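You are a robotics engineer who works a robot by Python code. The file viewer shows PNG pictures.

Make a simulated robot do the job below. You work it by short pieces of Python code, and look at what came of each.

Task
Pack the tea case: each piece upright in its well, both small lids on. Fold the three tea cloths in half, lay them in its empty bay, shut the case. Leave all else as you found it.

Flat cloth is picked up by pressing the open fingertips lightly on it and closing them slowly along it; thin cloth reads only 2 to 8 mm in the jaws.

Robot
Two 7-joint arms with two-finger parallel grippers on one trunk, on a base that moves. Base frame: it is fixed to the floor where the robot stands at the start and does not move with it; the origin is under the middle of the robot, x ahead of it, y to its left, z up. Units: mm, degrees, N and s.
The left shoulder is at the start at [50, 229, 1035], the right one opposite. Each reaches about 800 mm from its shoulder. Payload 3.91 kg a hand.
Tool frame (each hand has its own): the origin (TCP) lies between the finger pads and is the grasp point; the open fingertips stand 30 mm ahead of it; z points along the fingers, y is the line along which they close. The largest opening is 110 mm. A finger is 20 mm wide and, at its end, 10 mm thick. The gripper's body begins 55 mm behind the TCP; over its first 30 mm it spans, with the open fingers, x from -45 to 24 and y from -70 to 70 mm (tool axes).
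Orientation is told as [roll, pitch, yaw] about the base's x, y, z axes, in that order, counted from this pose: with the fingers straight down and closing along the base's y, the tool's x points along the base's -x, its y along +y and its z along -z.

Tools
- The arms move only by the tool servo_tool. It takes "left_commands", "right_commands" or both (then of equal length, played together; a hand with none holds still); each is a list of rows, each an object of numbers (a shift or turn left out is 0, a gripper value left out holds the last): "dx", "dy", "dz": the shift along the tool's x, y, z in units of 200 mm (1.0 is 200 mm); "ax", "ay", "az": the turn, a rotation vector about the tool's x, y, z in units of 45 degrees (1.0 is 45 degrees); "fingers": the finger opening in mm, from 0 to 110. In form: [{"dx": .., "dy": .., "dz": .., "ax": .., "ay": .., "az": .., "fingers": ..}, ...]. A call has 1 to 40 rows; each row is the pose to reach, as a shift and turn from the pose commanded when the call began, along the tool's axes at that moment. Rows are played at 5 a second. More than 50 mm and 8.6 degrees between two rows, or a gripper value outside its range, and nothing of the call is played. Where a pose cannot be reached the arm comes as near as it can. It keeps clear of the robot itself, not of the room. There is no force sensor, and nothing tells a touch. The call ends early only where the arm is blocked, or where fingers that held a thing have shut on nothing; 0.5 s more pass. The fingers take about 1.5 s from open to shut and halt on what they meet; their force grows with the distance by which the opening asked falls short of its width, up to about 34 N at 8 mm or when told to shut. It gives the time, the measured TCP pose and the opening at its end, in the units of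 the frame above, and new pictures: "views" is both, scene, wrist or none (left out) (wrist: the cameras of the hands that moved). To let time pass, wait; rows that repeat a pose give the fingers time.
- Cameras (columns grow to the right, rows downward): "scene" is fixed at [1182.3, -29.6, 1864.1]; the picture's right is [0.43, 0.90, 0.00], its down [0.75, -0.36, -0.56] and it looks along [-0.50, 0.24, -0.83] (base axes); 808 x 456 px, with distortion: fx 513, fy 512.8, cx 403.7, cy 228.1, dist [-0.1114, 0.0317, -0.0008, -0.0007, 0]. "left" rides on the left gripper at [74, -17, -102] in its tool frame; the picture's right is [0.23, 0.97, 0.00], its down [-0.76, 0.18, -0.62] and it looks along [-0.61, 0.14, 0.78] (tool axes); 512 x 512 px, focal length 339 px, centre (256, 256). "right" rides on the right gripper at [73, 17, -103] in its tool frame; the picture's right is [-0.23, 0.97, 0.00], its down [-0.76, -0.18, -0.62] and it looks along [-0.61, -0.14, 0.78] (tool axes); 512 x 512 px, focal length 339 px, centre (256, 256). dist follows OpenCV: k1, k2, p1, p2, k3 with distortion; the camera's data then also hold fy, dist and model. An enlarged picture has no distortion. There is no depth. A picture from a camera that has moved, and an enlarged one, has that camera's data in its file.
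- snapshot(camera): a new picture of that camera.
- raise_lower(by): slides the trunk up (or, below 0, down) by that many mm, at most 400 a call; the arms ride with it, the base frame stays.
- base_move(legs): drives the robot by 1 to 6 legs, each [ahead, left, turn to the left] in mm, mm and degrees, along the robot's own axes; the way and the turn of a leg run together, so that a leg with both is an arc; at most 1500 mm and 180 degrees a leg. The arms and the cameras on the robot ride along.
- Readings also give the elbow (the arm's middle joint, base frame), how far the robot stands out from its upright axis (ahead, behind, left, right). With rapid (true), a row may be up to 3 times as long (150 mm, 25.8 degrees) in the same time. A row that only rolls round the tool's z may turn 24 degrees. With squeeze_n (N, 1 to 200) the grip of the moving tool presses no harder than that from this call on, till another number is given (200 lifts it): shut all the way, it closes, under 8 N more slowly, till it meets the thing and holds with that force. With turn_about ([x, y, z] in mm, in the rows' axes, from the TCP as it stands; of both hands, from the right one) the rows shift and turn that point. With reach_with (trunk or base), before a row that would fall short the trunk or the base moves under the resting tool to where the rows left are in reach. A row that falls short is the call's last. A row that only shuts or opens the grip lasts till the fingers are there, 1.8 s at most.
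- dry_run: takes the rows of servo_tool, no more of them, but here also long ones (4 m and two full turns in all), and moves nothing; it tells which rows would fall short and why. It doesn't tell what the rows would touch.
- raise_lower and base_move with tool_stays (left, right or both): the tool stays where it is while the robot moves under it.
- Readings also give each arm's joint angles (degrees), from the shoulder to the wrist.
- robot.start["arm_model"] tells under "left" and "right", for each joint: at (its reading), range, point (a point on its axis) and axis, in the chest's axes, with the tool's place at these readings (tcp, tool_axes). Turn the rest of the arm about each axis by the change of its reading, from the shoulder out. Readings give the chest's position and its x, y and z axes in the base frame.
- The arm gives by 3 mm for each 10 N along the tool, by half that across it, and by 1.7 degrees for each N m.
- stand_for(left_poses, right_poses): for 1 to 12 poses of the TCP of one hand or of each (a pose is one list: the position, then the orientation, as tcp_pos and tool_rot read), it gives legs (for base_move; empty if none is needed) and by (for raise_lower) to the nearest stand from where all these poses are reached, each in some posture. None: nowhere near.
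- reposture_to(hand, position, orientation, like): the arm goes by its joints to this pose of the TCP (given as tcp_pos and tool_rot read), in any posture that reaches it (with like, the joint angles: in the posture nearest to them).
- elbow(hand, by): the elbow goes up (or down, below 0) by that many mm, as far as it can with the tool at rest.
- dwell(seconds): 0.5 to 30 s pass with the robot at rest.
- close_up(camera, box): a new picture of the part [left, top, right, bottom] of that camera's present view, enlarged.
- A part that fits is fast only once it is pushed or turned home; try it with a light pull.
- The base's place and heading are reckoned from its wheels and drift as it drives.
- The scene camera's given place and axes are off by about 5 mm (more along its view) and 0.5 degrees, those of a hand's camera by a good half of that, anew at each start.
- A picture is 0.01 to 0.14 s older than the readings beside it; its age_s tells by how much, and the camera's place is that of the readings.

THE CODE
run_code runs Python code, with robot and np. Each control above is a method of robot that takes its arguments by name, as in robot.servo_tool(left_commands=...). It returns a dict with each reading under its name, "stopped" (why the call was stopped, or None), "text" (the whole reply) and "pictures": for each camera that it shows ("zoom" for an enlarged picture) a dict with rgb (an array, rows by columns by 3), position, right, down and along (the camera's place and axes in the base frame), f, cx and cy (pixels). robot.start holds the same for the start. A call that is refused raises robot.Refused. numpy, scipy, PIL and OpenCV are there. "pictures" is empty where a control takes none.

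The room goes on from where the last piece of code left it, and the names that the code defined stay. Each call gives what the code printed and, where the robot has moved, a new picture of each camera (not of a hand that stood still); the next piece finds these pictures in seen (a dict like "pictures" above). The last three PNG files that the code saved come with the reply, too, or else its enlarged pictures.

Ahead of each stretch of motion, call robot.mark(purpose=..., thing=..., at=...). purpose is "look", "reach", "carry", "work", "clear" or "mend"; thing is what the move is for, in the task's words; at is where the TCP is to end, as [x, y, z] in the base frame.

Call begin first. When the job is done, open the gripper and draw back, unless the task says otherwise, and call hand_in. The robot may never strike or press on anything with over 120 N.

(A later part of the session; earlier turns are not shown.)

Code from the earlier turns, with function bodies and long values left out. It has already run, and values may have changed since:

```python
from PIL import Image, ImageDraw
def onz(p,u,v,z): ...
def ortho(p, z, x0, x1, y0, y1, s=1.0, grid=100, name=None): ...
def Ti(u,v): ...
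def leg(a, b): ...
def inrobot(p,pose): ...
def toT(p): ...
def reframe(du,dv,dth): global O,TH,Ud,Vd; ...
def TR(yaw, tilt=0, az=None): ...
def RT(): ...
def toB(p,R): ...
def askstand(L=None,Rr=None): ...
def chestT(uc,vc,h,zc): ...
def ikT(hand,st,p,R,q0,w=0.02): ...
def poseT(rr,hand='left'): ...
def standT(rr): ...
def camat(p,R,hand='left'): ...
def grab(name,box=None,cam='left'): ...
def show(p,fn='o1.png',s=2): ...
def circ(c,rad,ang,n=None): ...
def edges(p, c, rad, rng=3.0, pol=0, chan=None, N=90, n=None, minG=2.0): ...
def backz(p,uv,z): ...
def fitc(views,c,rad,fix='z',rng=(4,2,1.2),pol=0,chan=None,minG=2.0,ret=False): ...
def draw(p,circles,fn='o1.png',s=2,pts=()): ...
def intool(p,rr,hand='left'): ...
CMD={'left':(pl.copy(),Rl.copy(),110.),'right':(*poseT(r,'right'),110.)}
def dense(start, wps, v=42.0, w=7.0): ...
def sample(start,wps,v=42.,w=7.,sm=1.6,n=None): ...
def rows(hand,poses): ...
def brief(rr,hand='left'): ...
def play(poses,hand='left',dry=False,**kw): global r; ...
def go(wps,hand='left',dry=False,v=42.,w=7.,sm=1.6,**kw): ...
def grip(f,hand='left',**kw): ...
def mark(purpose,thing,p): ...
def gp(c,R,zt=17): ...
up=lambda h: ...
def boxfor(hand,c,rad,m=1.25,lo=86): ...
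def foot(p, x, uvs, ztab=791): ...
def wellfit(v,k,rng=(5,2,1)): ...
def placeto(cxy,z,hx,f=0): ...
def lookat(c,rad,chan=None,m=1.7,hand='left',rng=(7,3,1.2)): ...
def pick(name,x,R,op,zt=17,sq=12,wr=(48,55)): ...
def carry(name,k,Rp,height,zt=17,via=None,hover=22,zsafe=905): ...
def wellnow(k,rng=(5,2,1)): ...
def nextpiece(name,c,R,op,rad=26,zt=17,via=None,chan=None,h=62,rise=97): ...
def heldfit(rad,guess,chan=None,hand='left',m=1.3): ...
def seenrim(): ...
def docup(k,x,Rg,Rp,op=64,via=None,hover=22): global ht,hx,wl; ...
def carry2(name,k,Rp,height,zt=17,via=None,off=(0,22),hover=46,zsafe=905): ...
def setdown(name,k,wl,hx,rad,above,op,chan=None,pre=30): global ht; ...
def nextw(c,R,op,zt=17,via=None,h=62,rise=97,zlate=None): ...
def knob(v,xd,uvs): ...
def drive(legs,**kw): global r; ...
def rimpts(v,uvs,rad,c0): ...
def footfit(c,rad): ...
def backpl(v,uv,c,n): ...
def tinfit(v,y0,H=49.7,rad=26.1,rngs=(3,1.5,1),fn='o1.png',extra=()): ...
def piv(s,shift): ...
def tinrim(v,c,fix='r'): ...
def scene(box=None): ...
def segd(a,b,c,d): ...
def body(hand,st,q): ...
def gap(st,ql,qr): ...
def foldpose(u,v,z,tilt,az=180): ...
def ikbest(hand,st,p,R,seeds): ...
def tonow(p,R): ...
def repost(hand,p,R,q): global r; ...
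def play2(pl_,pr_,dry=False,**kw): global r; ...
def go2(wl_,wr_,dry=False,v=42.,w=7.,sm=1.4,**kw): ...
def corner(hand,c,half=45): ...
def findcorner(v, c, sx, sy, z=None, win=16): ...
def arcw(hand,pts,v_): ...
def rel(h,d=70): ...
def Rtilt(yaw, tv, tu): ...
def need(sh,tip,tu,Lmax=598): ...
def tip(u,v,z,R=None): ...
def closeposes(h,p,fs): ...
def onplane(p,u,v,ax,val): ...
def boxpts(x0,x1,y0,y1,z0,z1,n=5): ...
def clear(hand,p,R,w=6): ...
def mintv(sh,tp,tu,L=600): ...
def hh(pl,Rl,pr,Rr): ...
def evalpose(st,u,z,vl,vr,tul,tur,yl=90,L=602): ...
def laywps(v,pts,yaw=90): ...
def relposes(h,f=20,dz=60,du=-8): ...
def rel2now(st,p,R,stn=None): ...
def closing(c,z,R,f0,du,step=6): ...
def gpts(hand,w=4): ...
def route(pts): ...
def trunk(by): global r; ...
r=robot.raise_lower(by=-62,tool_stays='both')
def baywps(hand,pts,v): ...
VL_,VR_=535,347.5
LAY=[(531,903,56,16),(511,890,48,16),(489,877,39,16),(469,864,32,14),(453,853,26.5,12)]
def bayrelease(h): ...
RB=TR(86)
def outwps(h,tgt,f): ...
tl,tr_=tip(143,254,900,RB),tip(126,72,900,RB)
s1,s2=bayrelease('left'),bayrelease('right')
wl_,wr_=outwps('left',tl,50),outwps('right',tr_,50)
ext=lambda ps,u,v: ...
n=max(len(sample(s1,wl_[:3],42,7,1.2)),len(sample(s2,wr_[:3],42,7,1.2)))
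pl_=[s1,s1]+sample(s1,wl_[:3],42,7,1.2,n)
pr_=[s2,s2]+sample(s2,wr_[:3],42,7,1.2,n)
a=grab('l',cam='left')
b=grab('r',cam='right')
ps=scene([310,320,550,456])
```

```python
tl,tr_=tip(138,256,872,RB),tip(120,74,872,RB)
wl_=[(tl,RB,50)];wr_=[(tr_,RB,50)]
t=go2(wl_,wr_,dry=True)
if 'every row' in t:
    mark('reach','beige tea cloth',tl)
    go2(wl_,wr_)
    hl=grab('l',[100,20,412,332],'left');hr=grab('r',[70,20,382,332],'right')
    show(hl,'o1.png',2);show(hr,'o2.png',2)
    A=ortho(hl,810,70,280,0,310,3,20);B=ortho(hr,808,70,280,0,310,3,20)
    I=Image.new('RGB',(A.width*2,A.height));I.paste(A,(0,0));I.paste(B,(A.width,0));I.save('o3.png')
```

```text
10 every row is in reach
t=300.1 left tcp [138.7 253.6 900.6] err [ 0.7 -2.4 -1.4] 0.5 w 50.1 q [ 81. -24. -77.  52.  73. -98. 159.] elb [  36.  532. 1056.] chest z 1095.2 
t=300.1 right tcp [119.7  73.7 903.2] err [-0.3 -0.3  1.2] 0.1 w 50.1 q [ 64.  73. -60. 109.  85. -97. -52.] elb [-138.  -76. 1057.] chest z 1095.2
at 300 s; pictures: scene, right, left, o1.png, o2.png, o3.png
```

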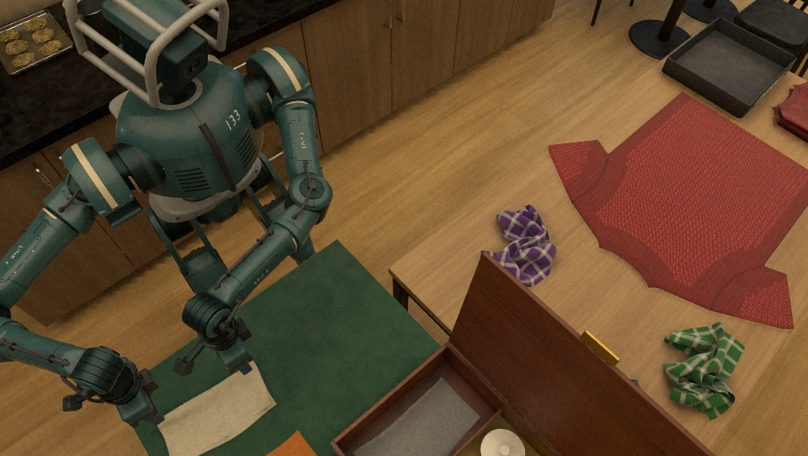

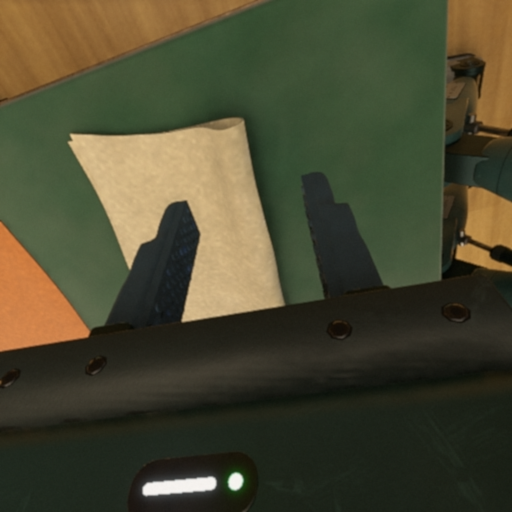

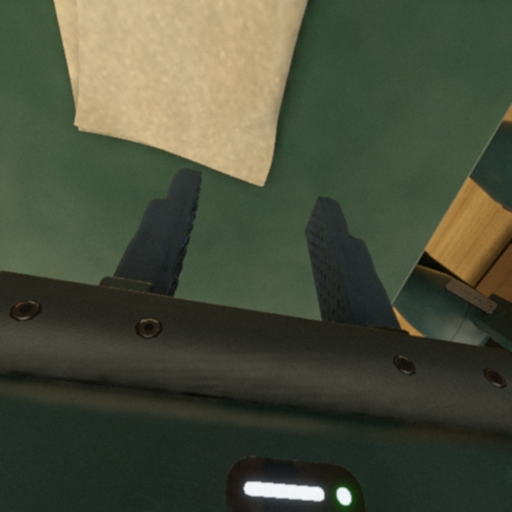

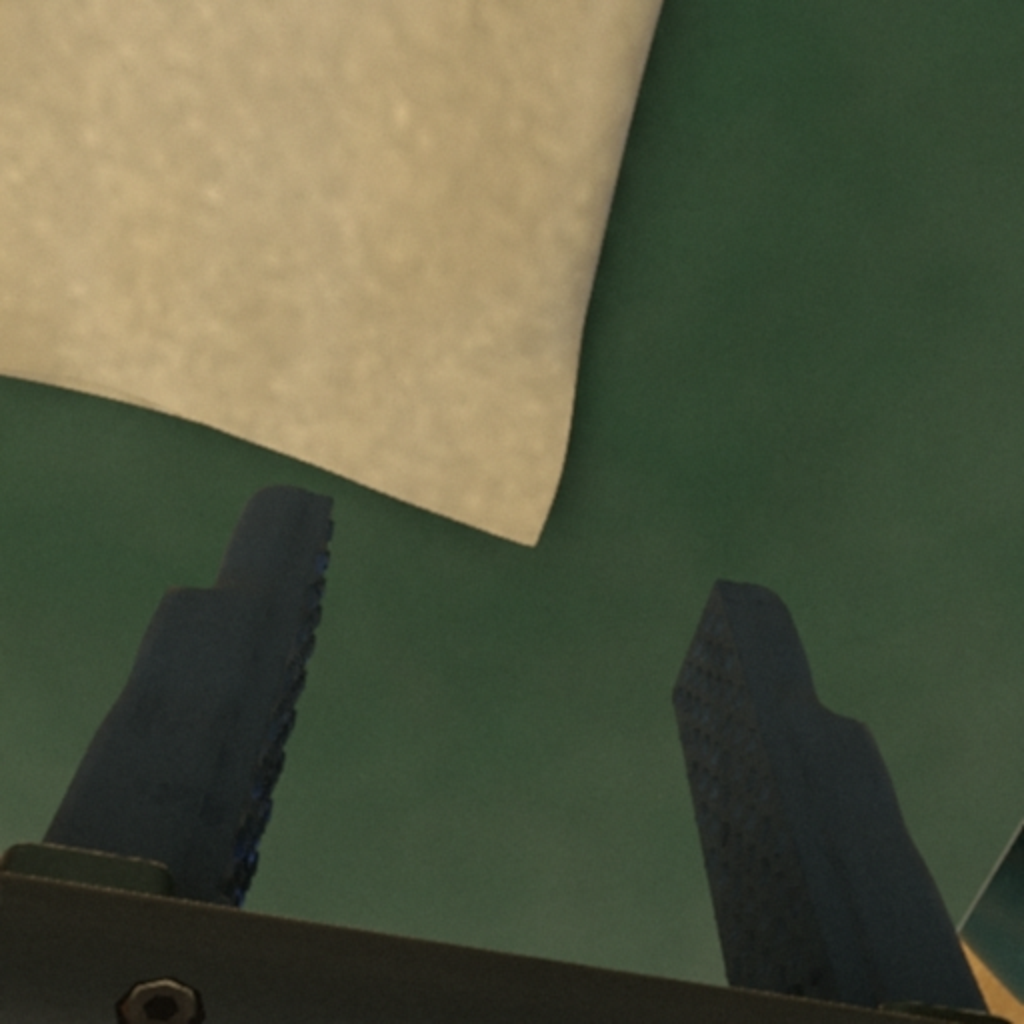

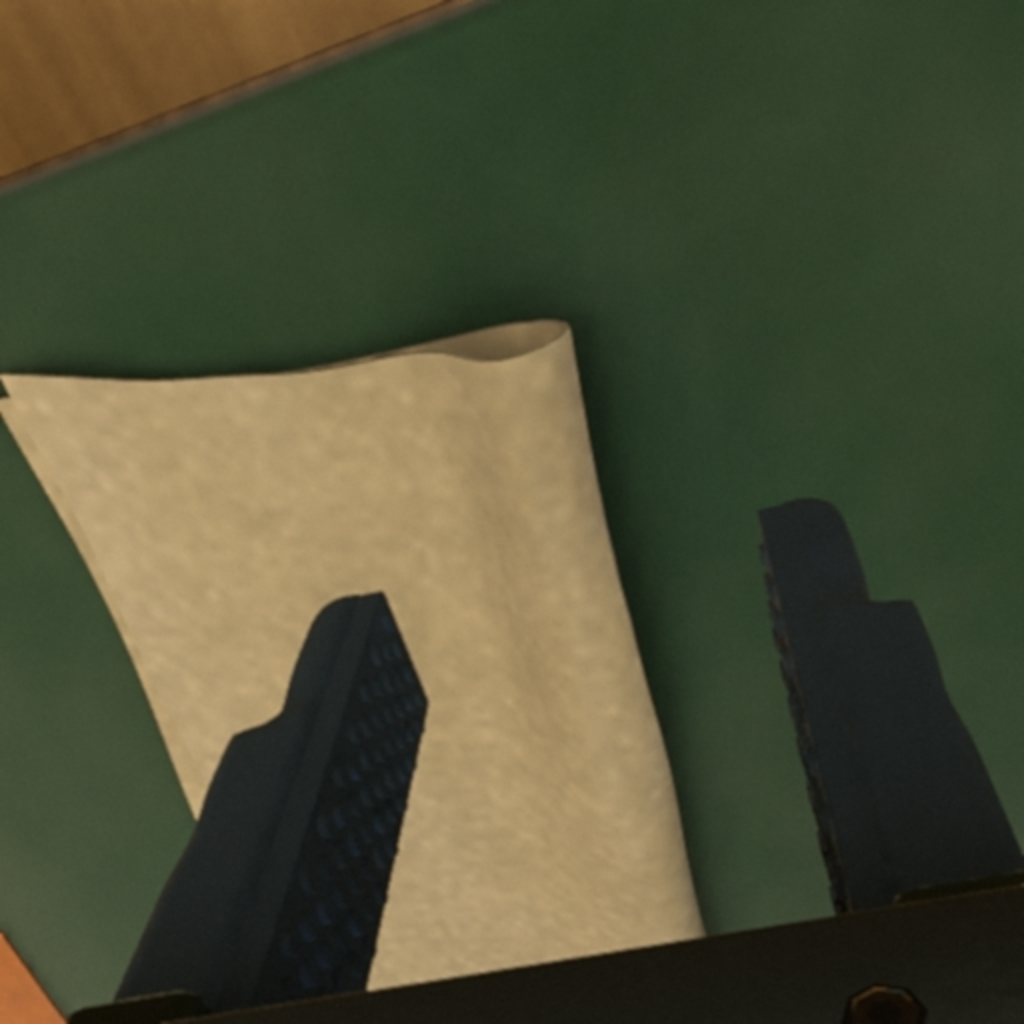

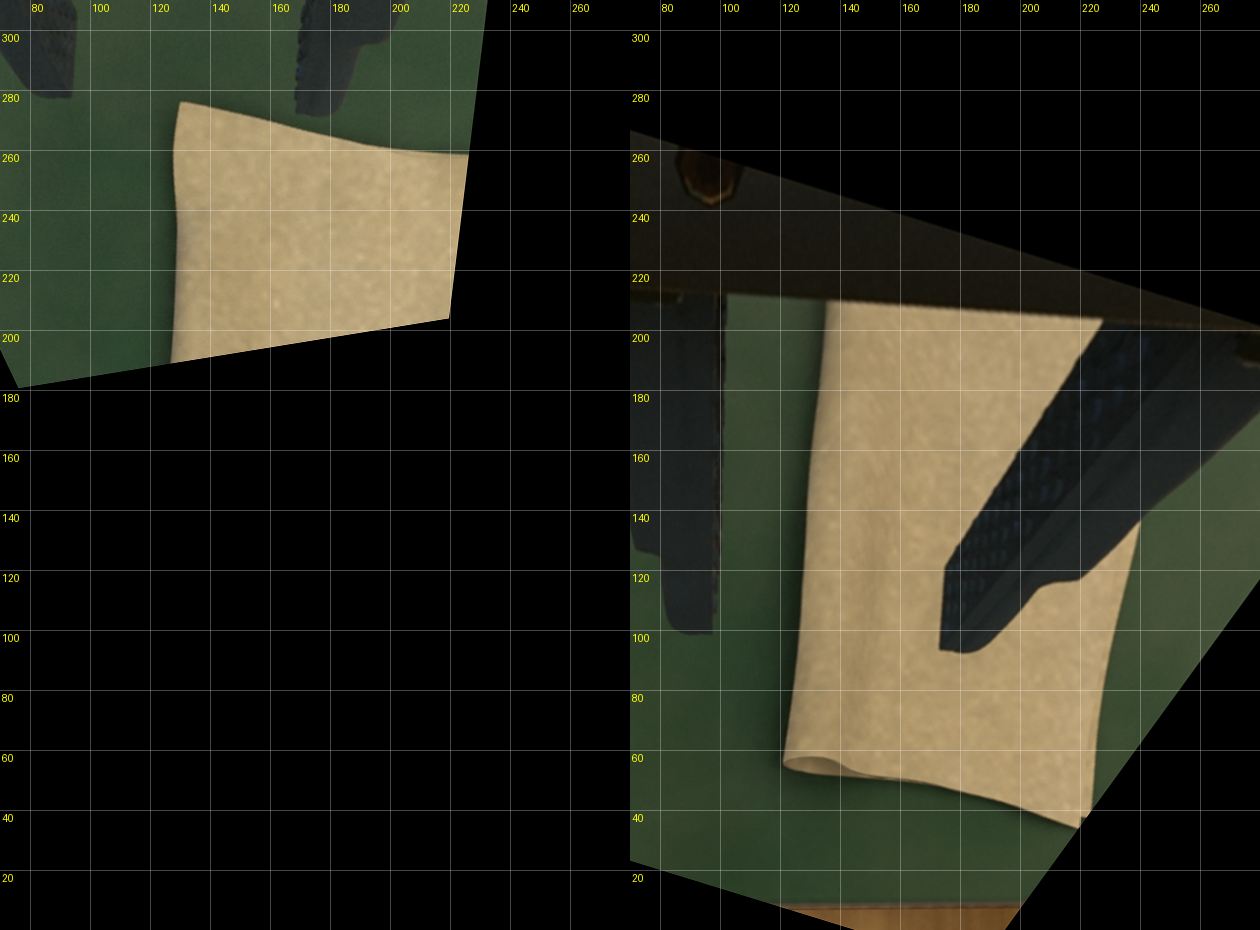

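```python
BL,BR=(137,255.5),(131,75)
wl_=[(tip(*BL,826,RB),RB,40,30),(tip(*BL,808.5,RB),RB,40,10)]
wr_=[(tip(*BR,824,RB),RB,40,30),(tip(*BR,804.5,RB),RB,40,10)]
t=go2(wl_,wr_,dry=True)
if 'every row' in t:
    mark('reach','beige tea cloth',wl_[-1][0])
    go2(wl_,wr_,sm=1.2)
    a=grab('l',[150,100,370,320],'left');b=grab('r',[140,90,360,310],'right');show(a,'o1.png',1.5);show(b,'o2.png',1.5)
```

```text
5 every row is in reach
t=301.6 left tcp [137.8 253.4 838.6] err [ 0.8 -2.1  0.1] 0.3 w 39.6 q [ 74. -24. -81.  50.  69. -93. 158.] elb [  29.  532. 1023.] chest z 1095.3 
t=301.6 right tcp [130.6  75.2 835.9] err [-0.4  0.2  1.4] 0.1 w 39.6 q [ 57.  70. -63. 106.  79. -88. -53.] elb [-133.  -70. 1037.] chest z 1095.3
at 302 s; pictures: scene, right, left, o1.png, o2.png
```

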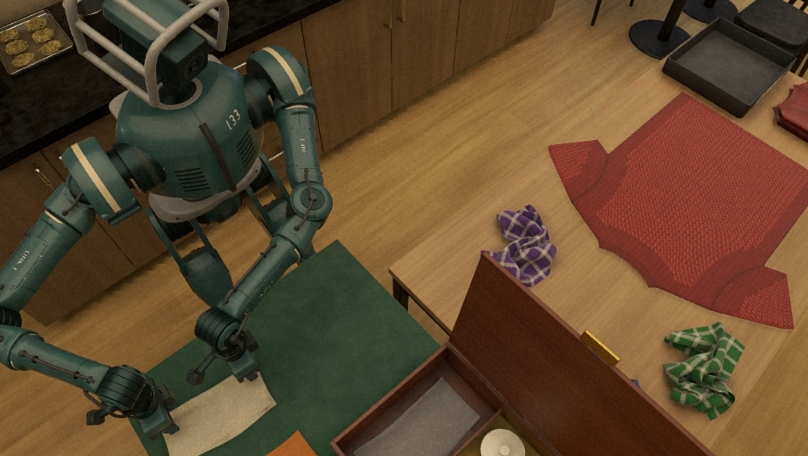

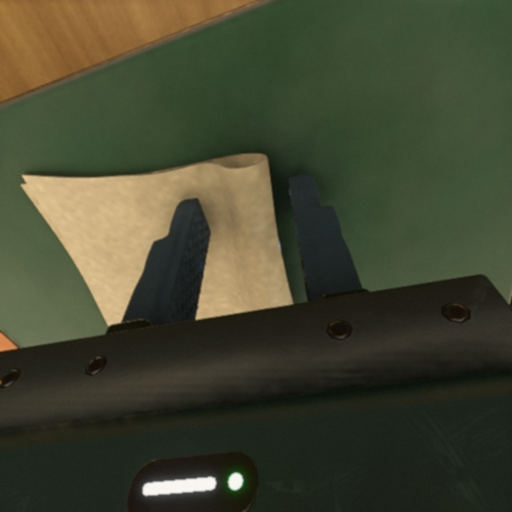

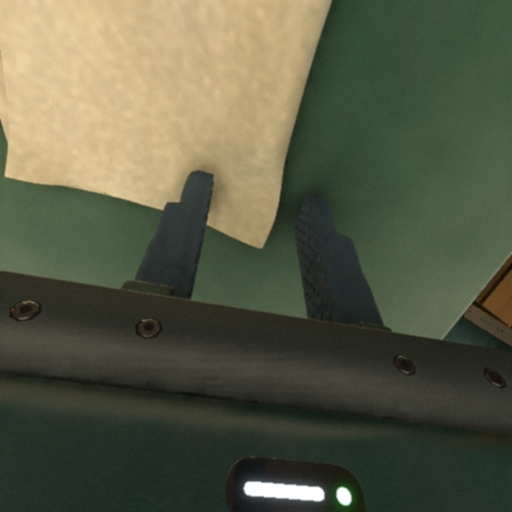

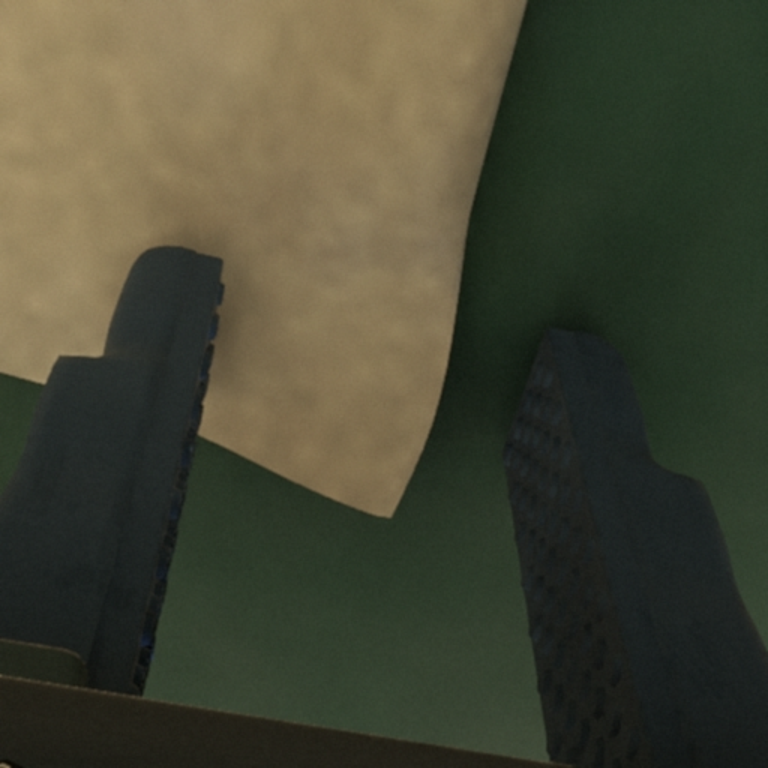

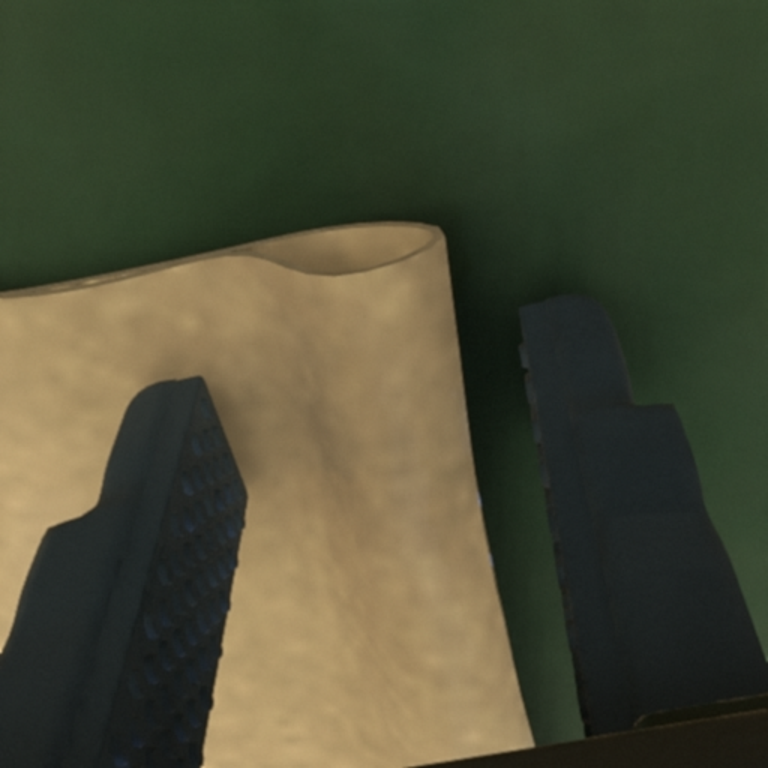

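```python
pl_=[(tip(*BL,808.2,RB),RB,40)]+closing(BL,808.0,RB,40,(0.3,0),5);pr_=[(tip(*BR,802.9,RB),RB,40)]+closing(BR,802.9,RB,40,(0.3,0),5)
mark('work','beige tea cloth',pl_[-1][0])
play2(pl_,pr_)
a=grab('l',[150,100,370,320],'left');b=grab('r',[140,90,360,310],'right');show(a,'o1.png',1.5);show(b,'o2.png',1.5)
```

```text
t=309.5 left tcp [138.7 253.5 838.4] err [-0.7 -2.  -0.2] 0.5 w 2.7 q [ 75. -24. -82.  50.  71. -92. 158.] elb [  31.  533. 1027.] chest z 1095.2 
t=309.5 right tcp [132.1  75.3 834.9] err [-1.3  0.3  1.4] 0.1 w 10.4 q [ 57.  70. -63. 105.  78. -89. -54.] elb [-131.  -69. 1036.] chest z 1095.2
at 310 s; pictures: scene, right, left, o1.png, o2.png
```

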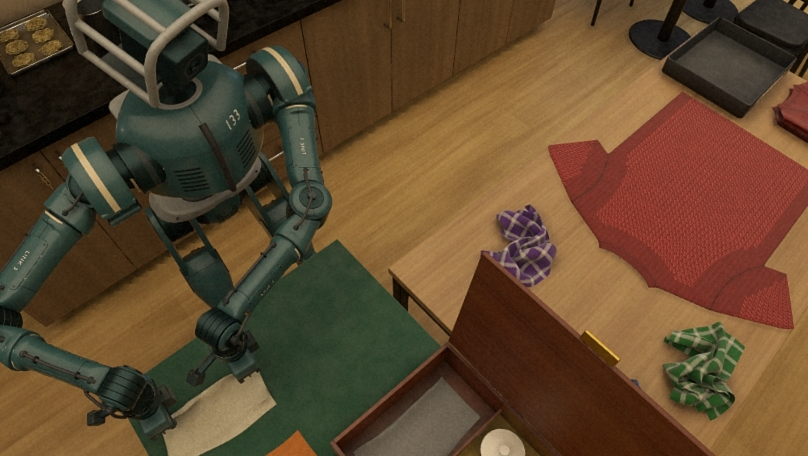

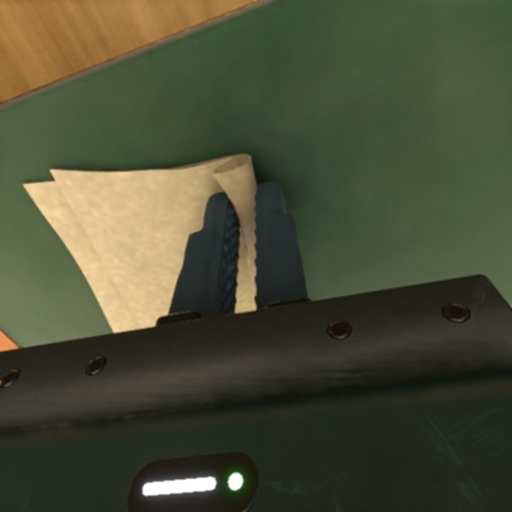

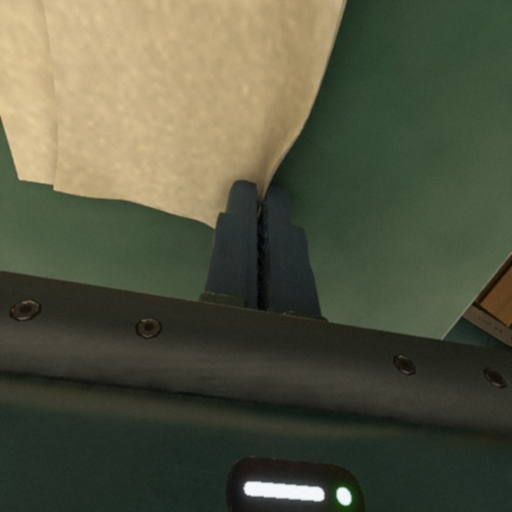

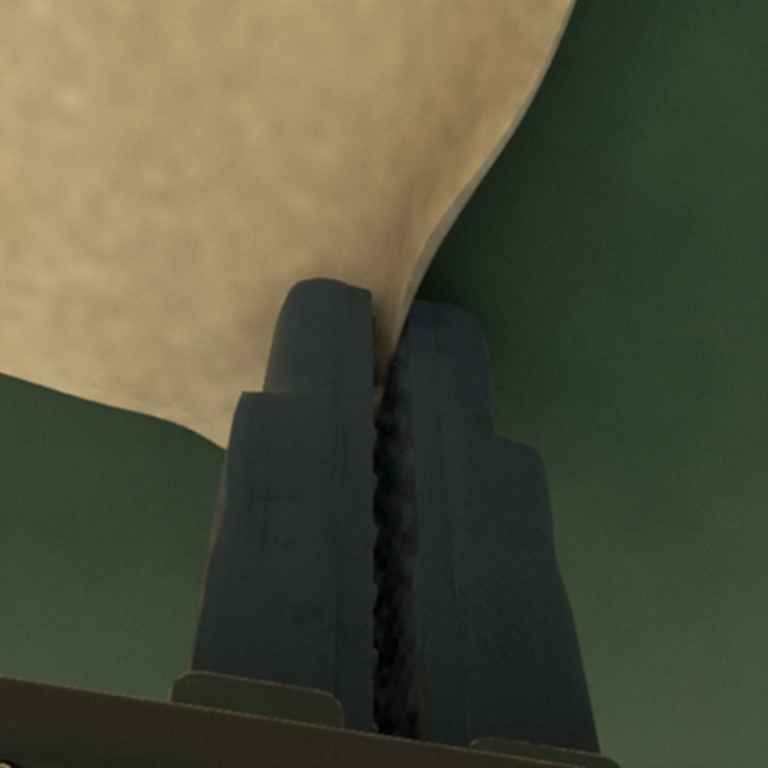

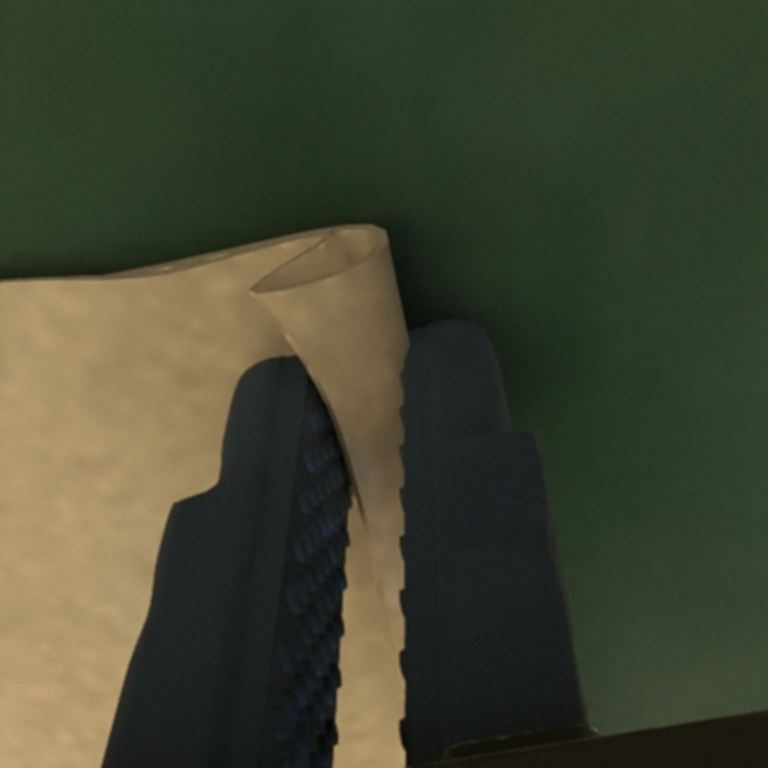

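```python
VL_,VR_=537,358
R1=TR(87,4,0);R2=TR(89,14,0)
IN=[(380,1012,30,40),(490,1012,47,36),(524,982,53,26),(530,942,56,20)]
wl_=[(tip(141,255.5,835,RB),RB,0,16),(tip(175,262,925,R1),R1,0,28),(tip(270,430,1000,R2),R2,0,40)]+baywps('left',IN,VL_)
wr_=[(tip(135,76,832,RB),RB,0,16),(tip(171,83,922,R1),R1,0,28),(tip(270,251,997,R2),R2,0,40)]+baywps('right',IN,VR_)
n=max(len(sample(CMD['left'],wl_,42,7,1.4)),len(sample(CMD['right'],wr_,42,7,1.4)))
A=sample(CMD['left'],wl_,42,7,1.4,n);B=sample(CMD['right'],wr_,42,7,1.4,n)
print([round(float(np.linalg.norm((x[0]+25*x[1][:,2])-(y[0]+25*y[1][:,2]))),1) for x,y in zip(A,B)])
t=go2(wl_,wr_,dry=True)
if 'every row' in t:
    mark('carry','beige tea cloth',wl_[-1][0])
    go2(wl_,wr_)
    a=grab('l',cam='left');b=grab('r',cam='right');show(a,'o1.png',1.7);show(b,'o2.png',1.7)
    ps=scene([310,320,550,456]);show(ps,'o3.png',1.5)
```

```text
[180.5, 180.0, 179.8, 179.7, 179.5, 180.6, 182.0, 181.9, 181.8, 181.7, 181.5, 181.3, 181.4, 181.4, 180.6, 179.1, 179.0, 179.0, 179.0, 179.0, 179.0, 179.0, 179.1]
23 every row is in reach
t=314.6 left tcp [502.6 536.  959.5] err [ 0.5 -1.  -2.3] 0.5 w 2.7 q [ 86.   1. -84.  29.  47. -43. 134.] elb [  72.  659. 1074.] chest z 1095.3 
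t=314.6 right tcp [505.1 358.7 959.6] err [-0.1  0.7  0.8] 0.4 w 2.9 q [ 84.  -1. -74.  26.  40. -43. -50.] elb [  70.  242. 1066.] chest z 1095.3
at 315 s; pictures: scene, right, left, o1.png, o2.png, o3.png
```

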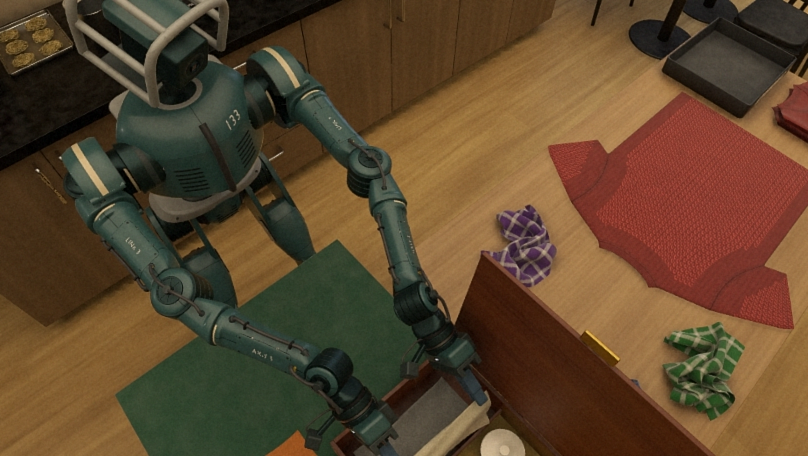

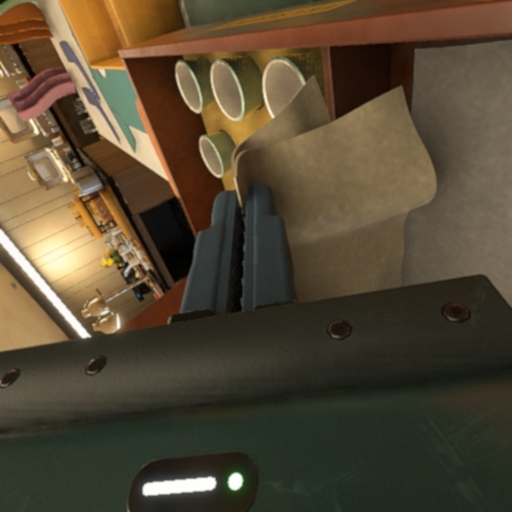

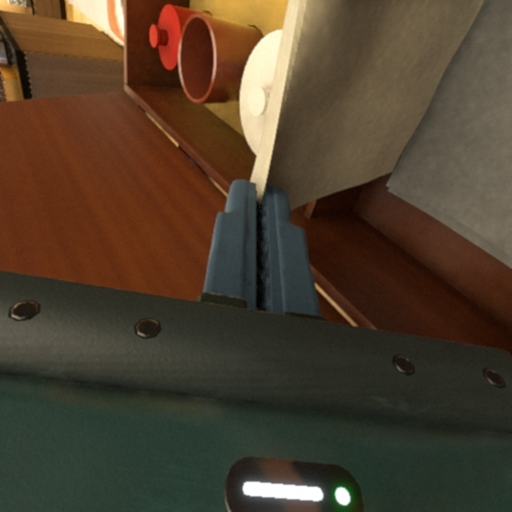

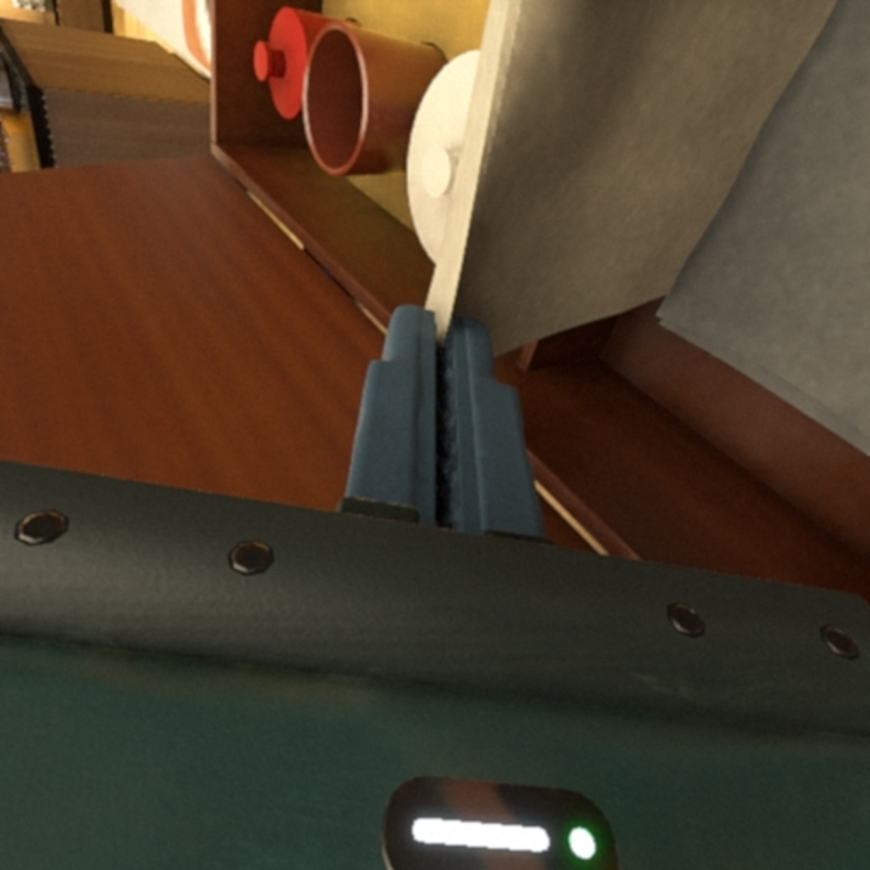

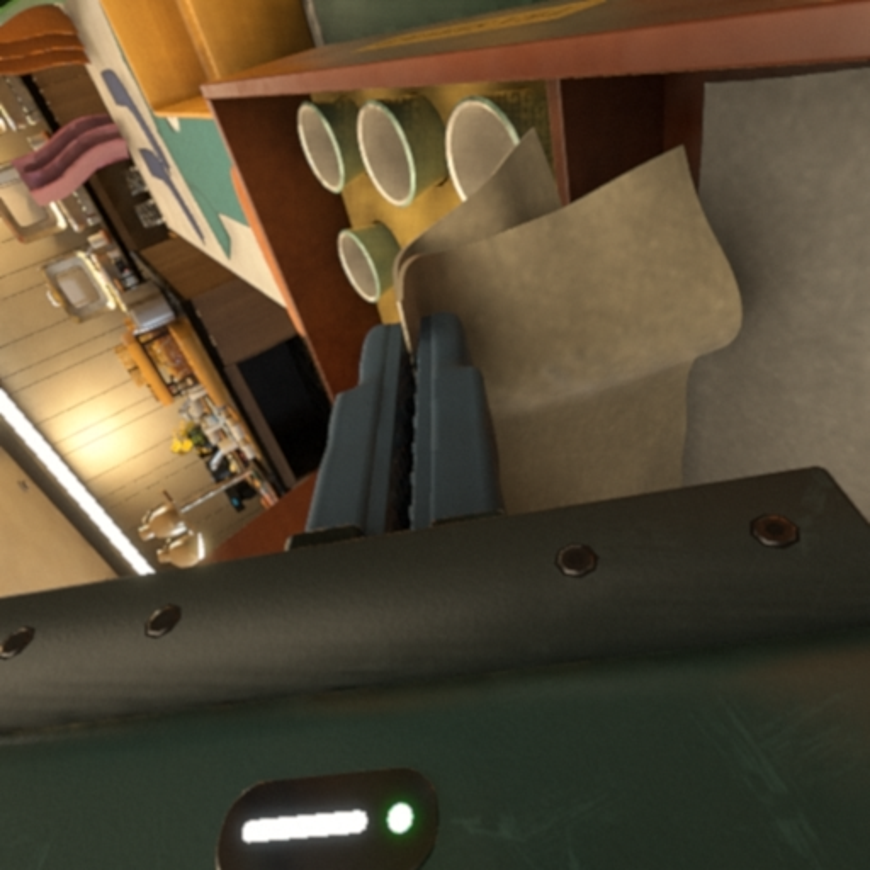

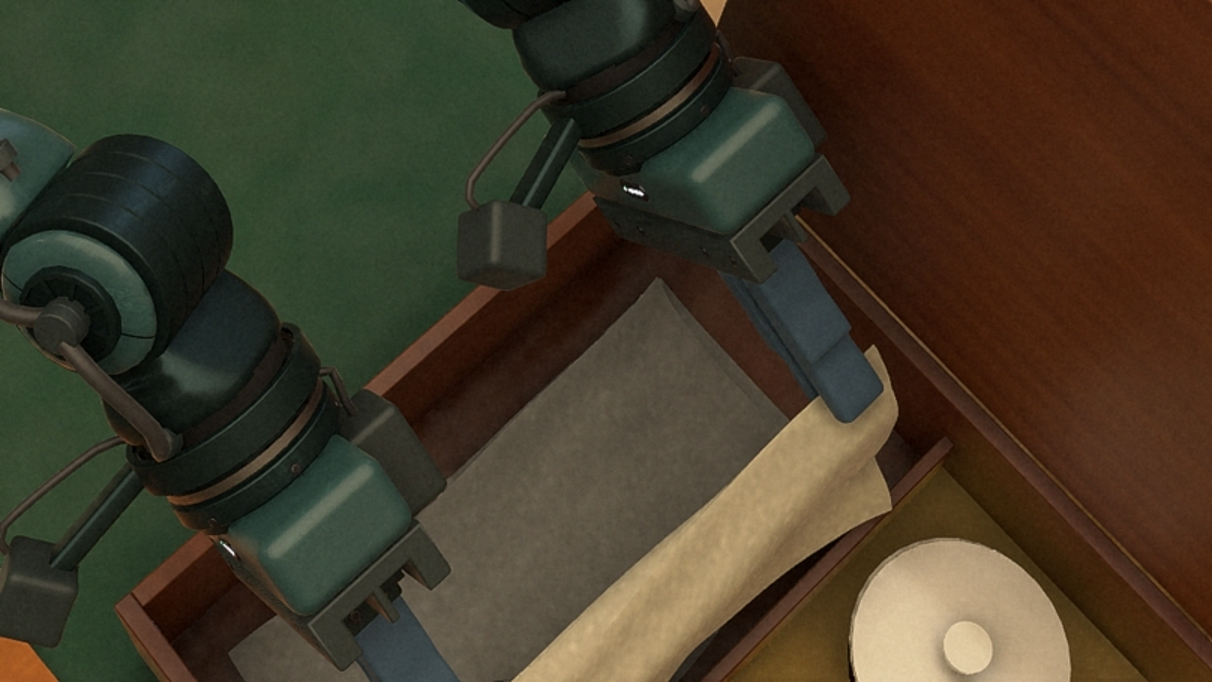

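```python
for v in(328,336,344,352): print(v,'near layer',onplane(b,402,87,1,v),'far layer',onplane(b,312,75,1,v))
for v in(360,375,390): print(v,'bulge',onplane(b,436,185,1,v))
for v in(535,545,555): print(v,'L near layer',onplane(a,392,172,1,v))
for z in(850,865,880): print(z,'scene far-layer corner',onz(ps,892/1.5,508/1.5,z))
print('scene tip',onz(ps,862/1.5,408/1.5,938),'div',onz(ps,945/1.5,440/1.5,851))
z1=grab('r',[210,50,450,290],'right');show(z1,'o1.png',2)
z2=scene([405,385,515,456]);show(z2,'o2.png',1.5)
```

```text
328 near layer [502.  328.  881.9] far layer [563.9 328.  873.3]
336 near layer [518.9 336.  859.6] far layer [592.2 336.  849.5]
344 near layer [535.8 344.  837.4] far layer [620.6 344.  825.6]
352 near layer [552.7 352.  815.1] far layer [648.9 352.  801.7]
360 bulge [479.1 360.  890.1]
375 bulge [492.7 375.  867.8]
390 bulge [506.3 390.  845.4]
535 L near layer [535.9 535.  826. ]
545 L near layer [550.8 545.  797.9]
555 L near layer [565.7 555.  769.9]
850 scene far-layer corner [560.6 551.2 850. ]
865 scene far-layer corner [561.6 547.2 865. ]
880 scene far-layer corner [562.5 543.1 880. ]
scene tip [534.5 544.7 938. ] div [556.6 586.1 851. ]
at 315 s; pictures: o1.png, o2.png
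```

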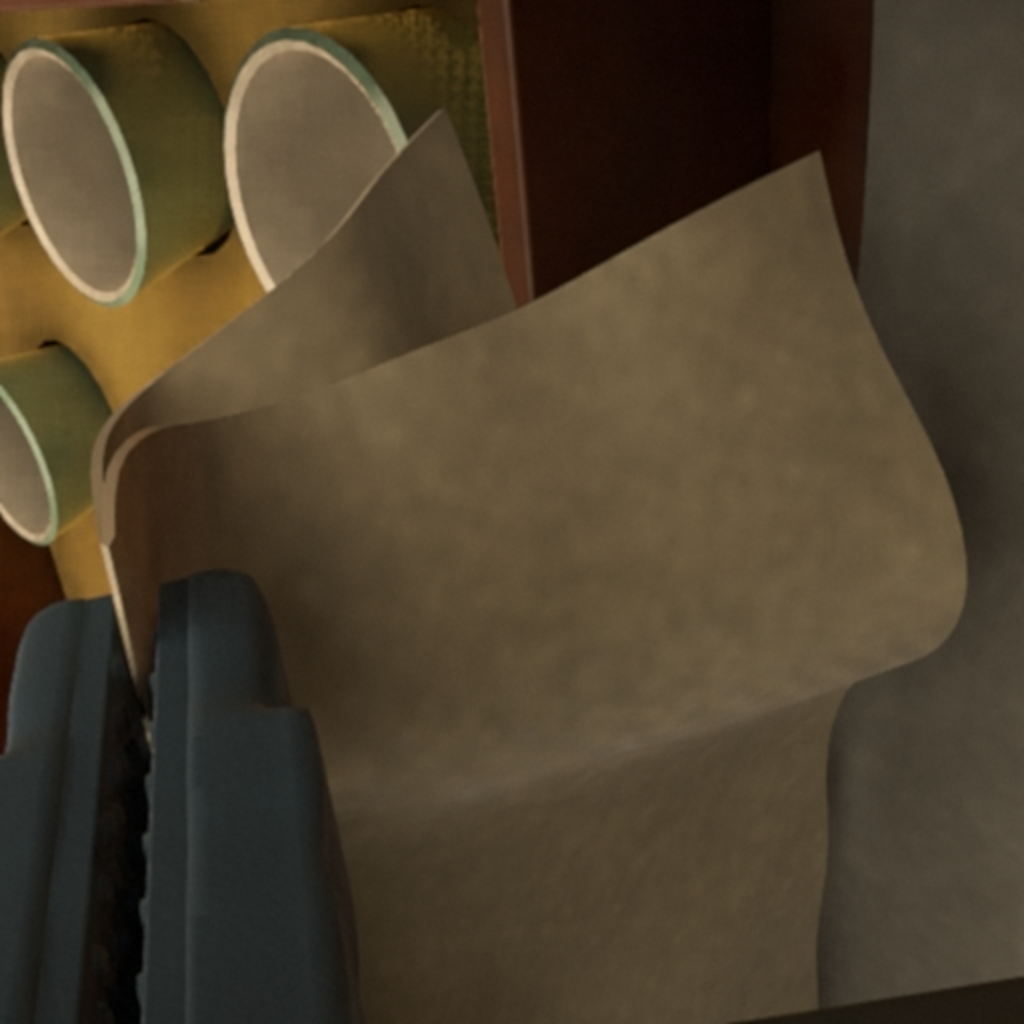

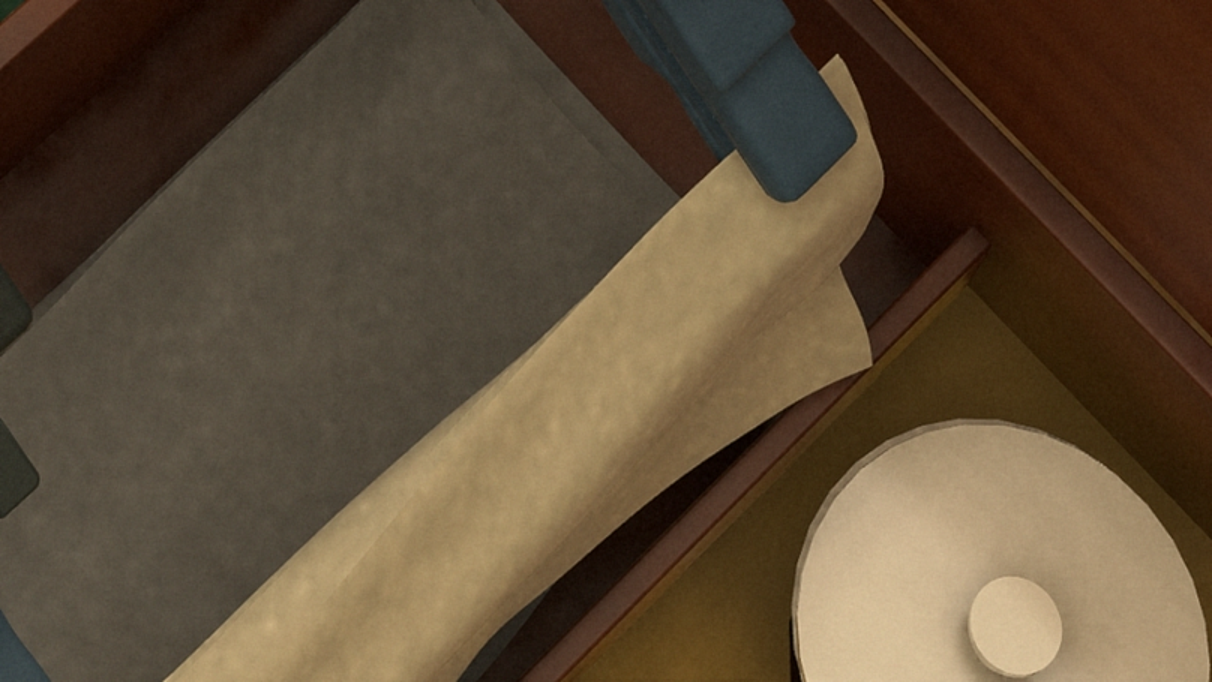

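```python
VL_,VR_=538,356.5
LAY=[(530,922,56,14),(511,906,48,16),(490,889,39,16),(469,872,32,14),(452,858,26.5,12)]
mark('carry','beige tea cloth',baywps('left',LAY,VL_)[-1][0])
go2(baywps('left',LAY,VL_),baywps('right',LAY,VR_),sm=1.2)
a=grab('l',cam='left');b=grab('r',cam='right');show(a,'o1.png',1.7);show(b,'o2.png',1.7)
ps=scene([310,320,550,456]);show(ps,'o3.png',1.5)
```

```text
t=317.4 left tcp [435.1 536.4 885.9] err [-0.5 -1.6 -1.9] 0.3 w 2.7 q [ 84.  -2. -79.  22.  66. -65. 117.] elb [  70.  642. 1067.] chest z 1094.6 
t=317.4 right tcp [438.6 356.5 885.2] err [ 0.  -0.   0.4] 0.3 w 2.9 q [ 83.  -6. -66.  17.  54. -65. -67.] elb [  67.  265. 1064.] chest z 1094.6
at 318 s; pictures: scene, right, left, o1.png, o2.png, o3.png
```

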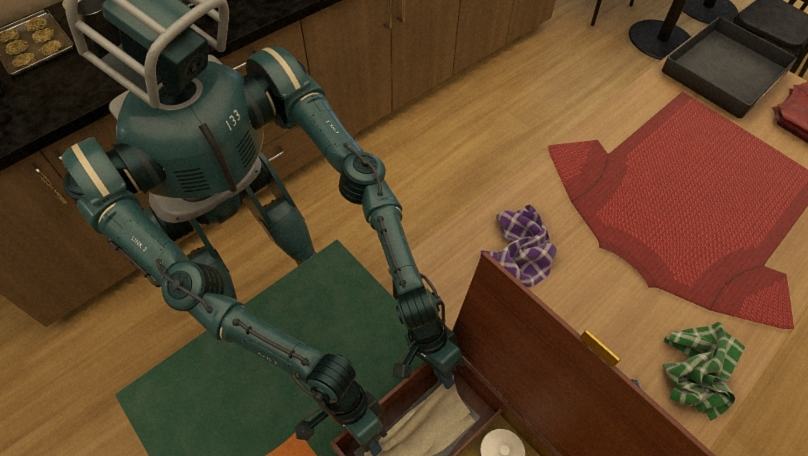

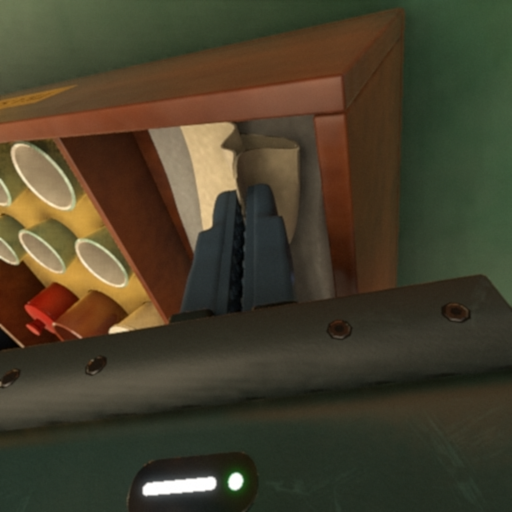

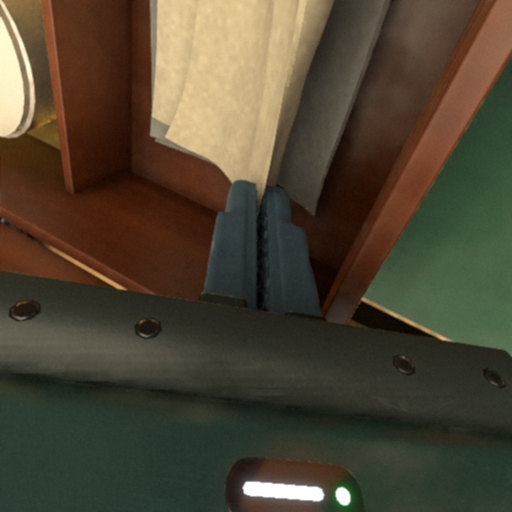

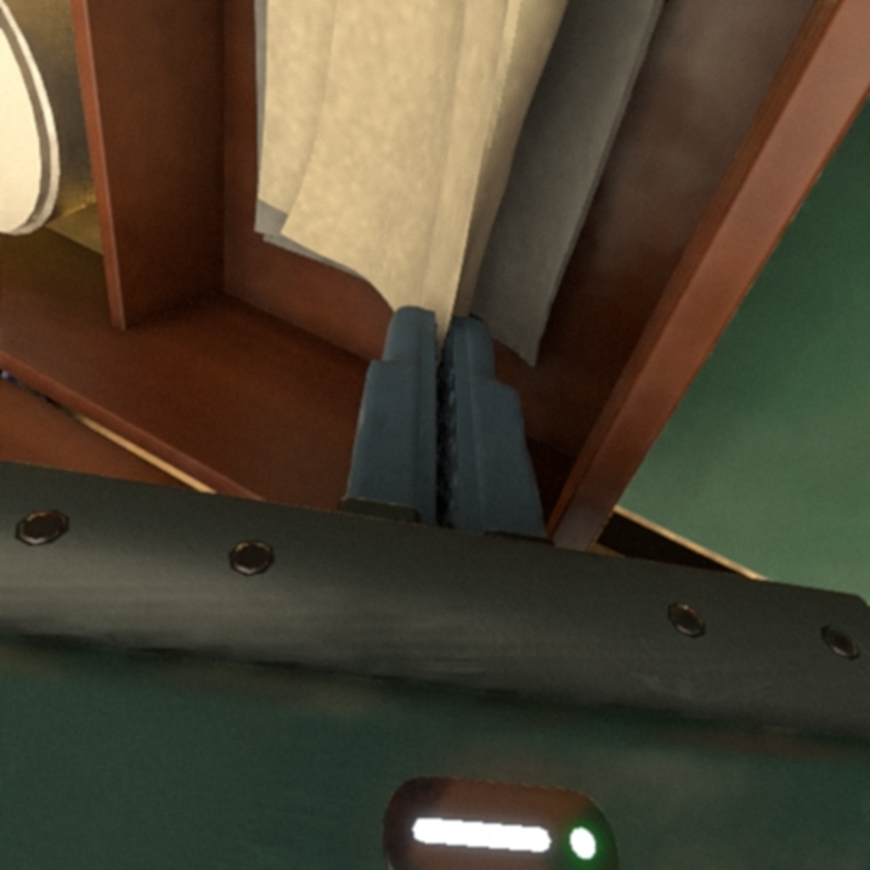

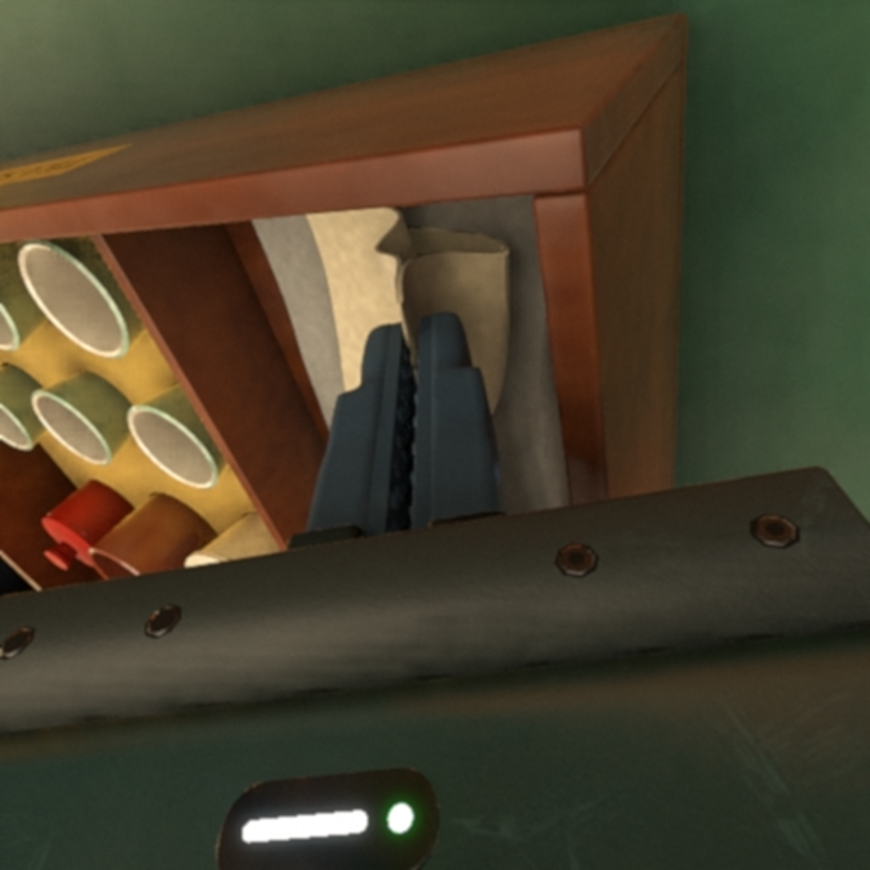

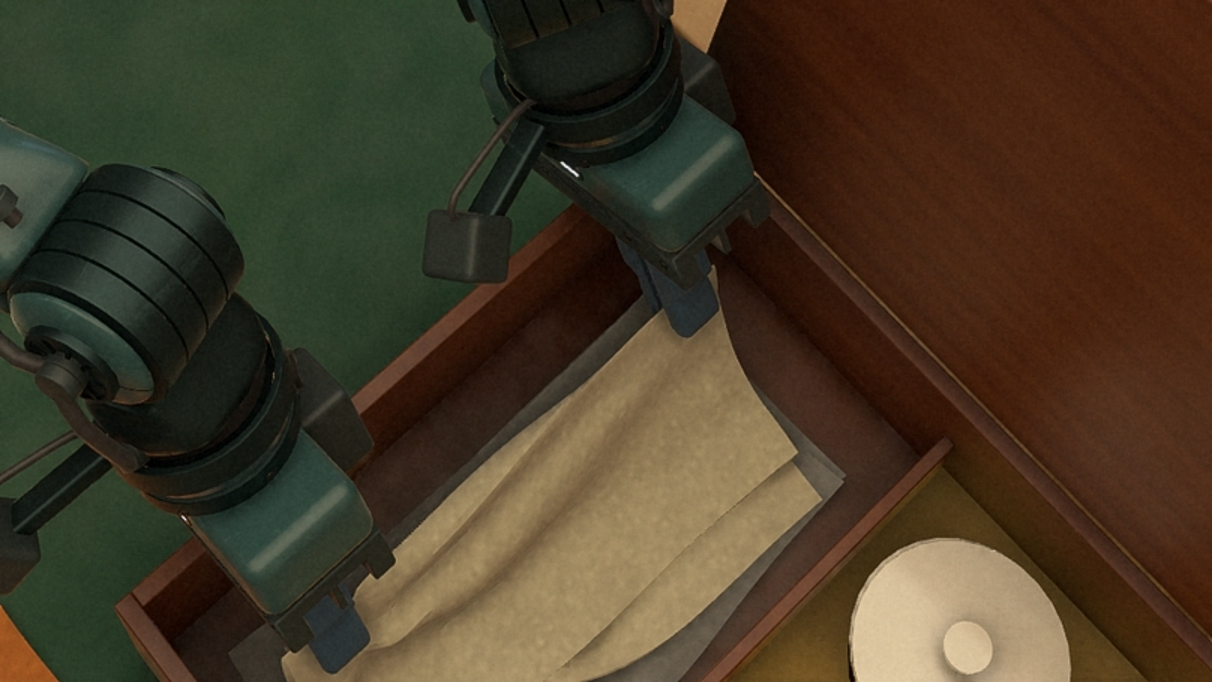

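```python
print('R top edge',onz(b,181,126,820),onz(b,201,228,820),'grey',onz(b,149,129,813),'bulge',onz(b,299,145,825),onz(b,291,243,825))
print('L bottom corner',onz(a,151.5,119,820),'top corner',onz(a,165,137,822),'grey corner',onz(a,151,137,815))
ortho(ps,815,380,600,290,600,3,20,'o1.png')
z1=grab('r',[150,100,330,280],'right');show(z1,'o2.png',2)
```

```text
R top edge [512.7 333.7 820. ] [528.1 405.9 820. ] grey [545.1 336.4 813. ] bulge [441.8 345.2 825. ] [456.7 406.3 825. ]
L bottom corner [537.1 537.1 820. ] top corner [525.3 543.2 822. ] grey corner [541.  550.5 815. ]
at 318 s; pictures: o1.png, o2.png
```

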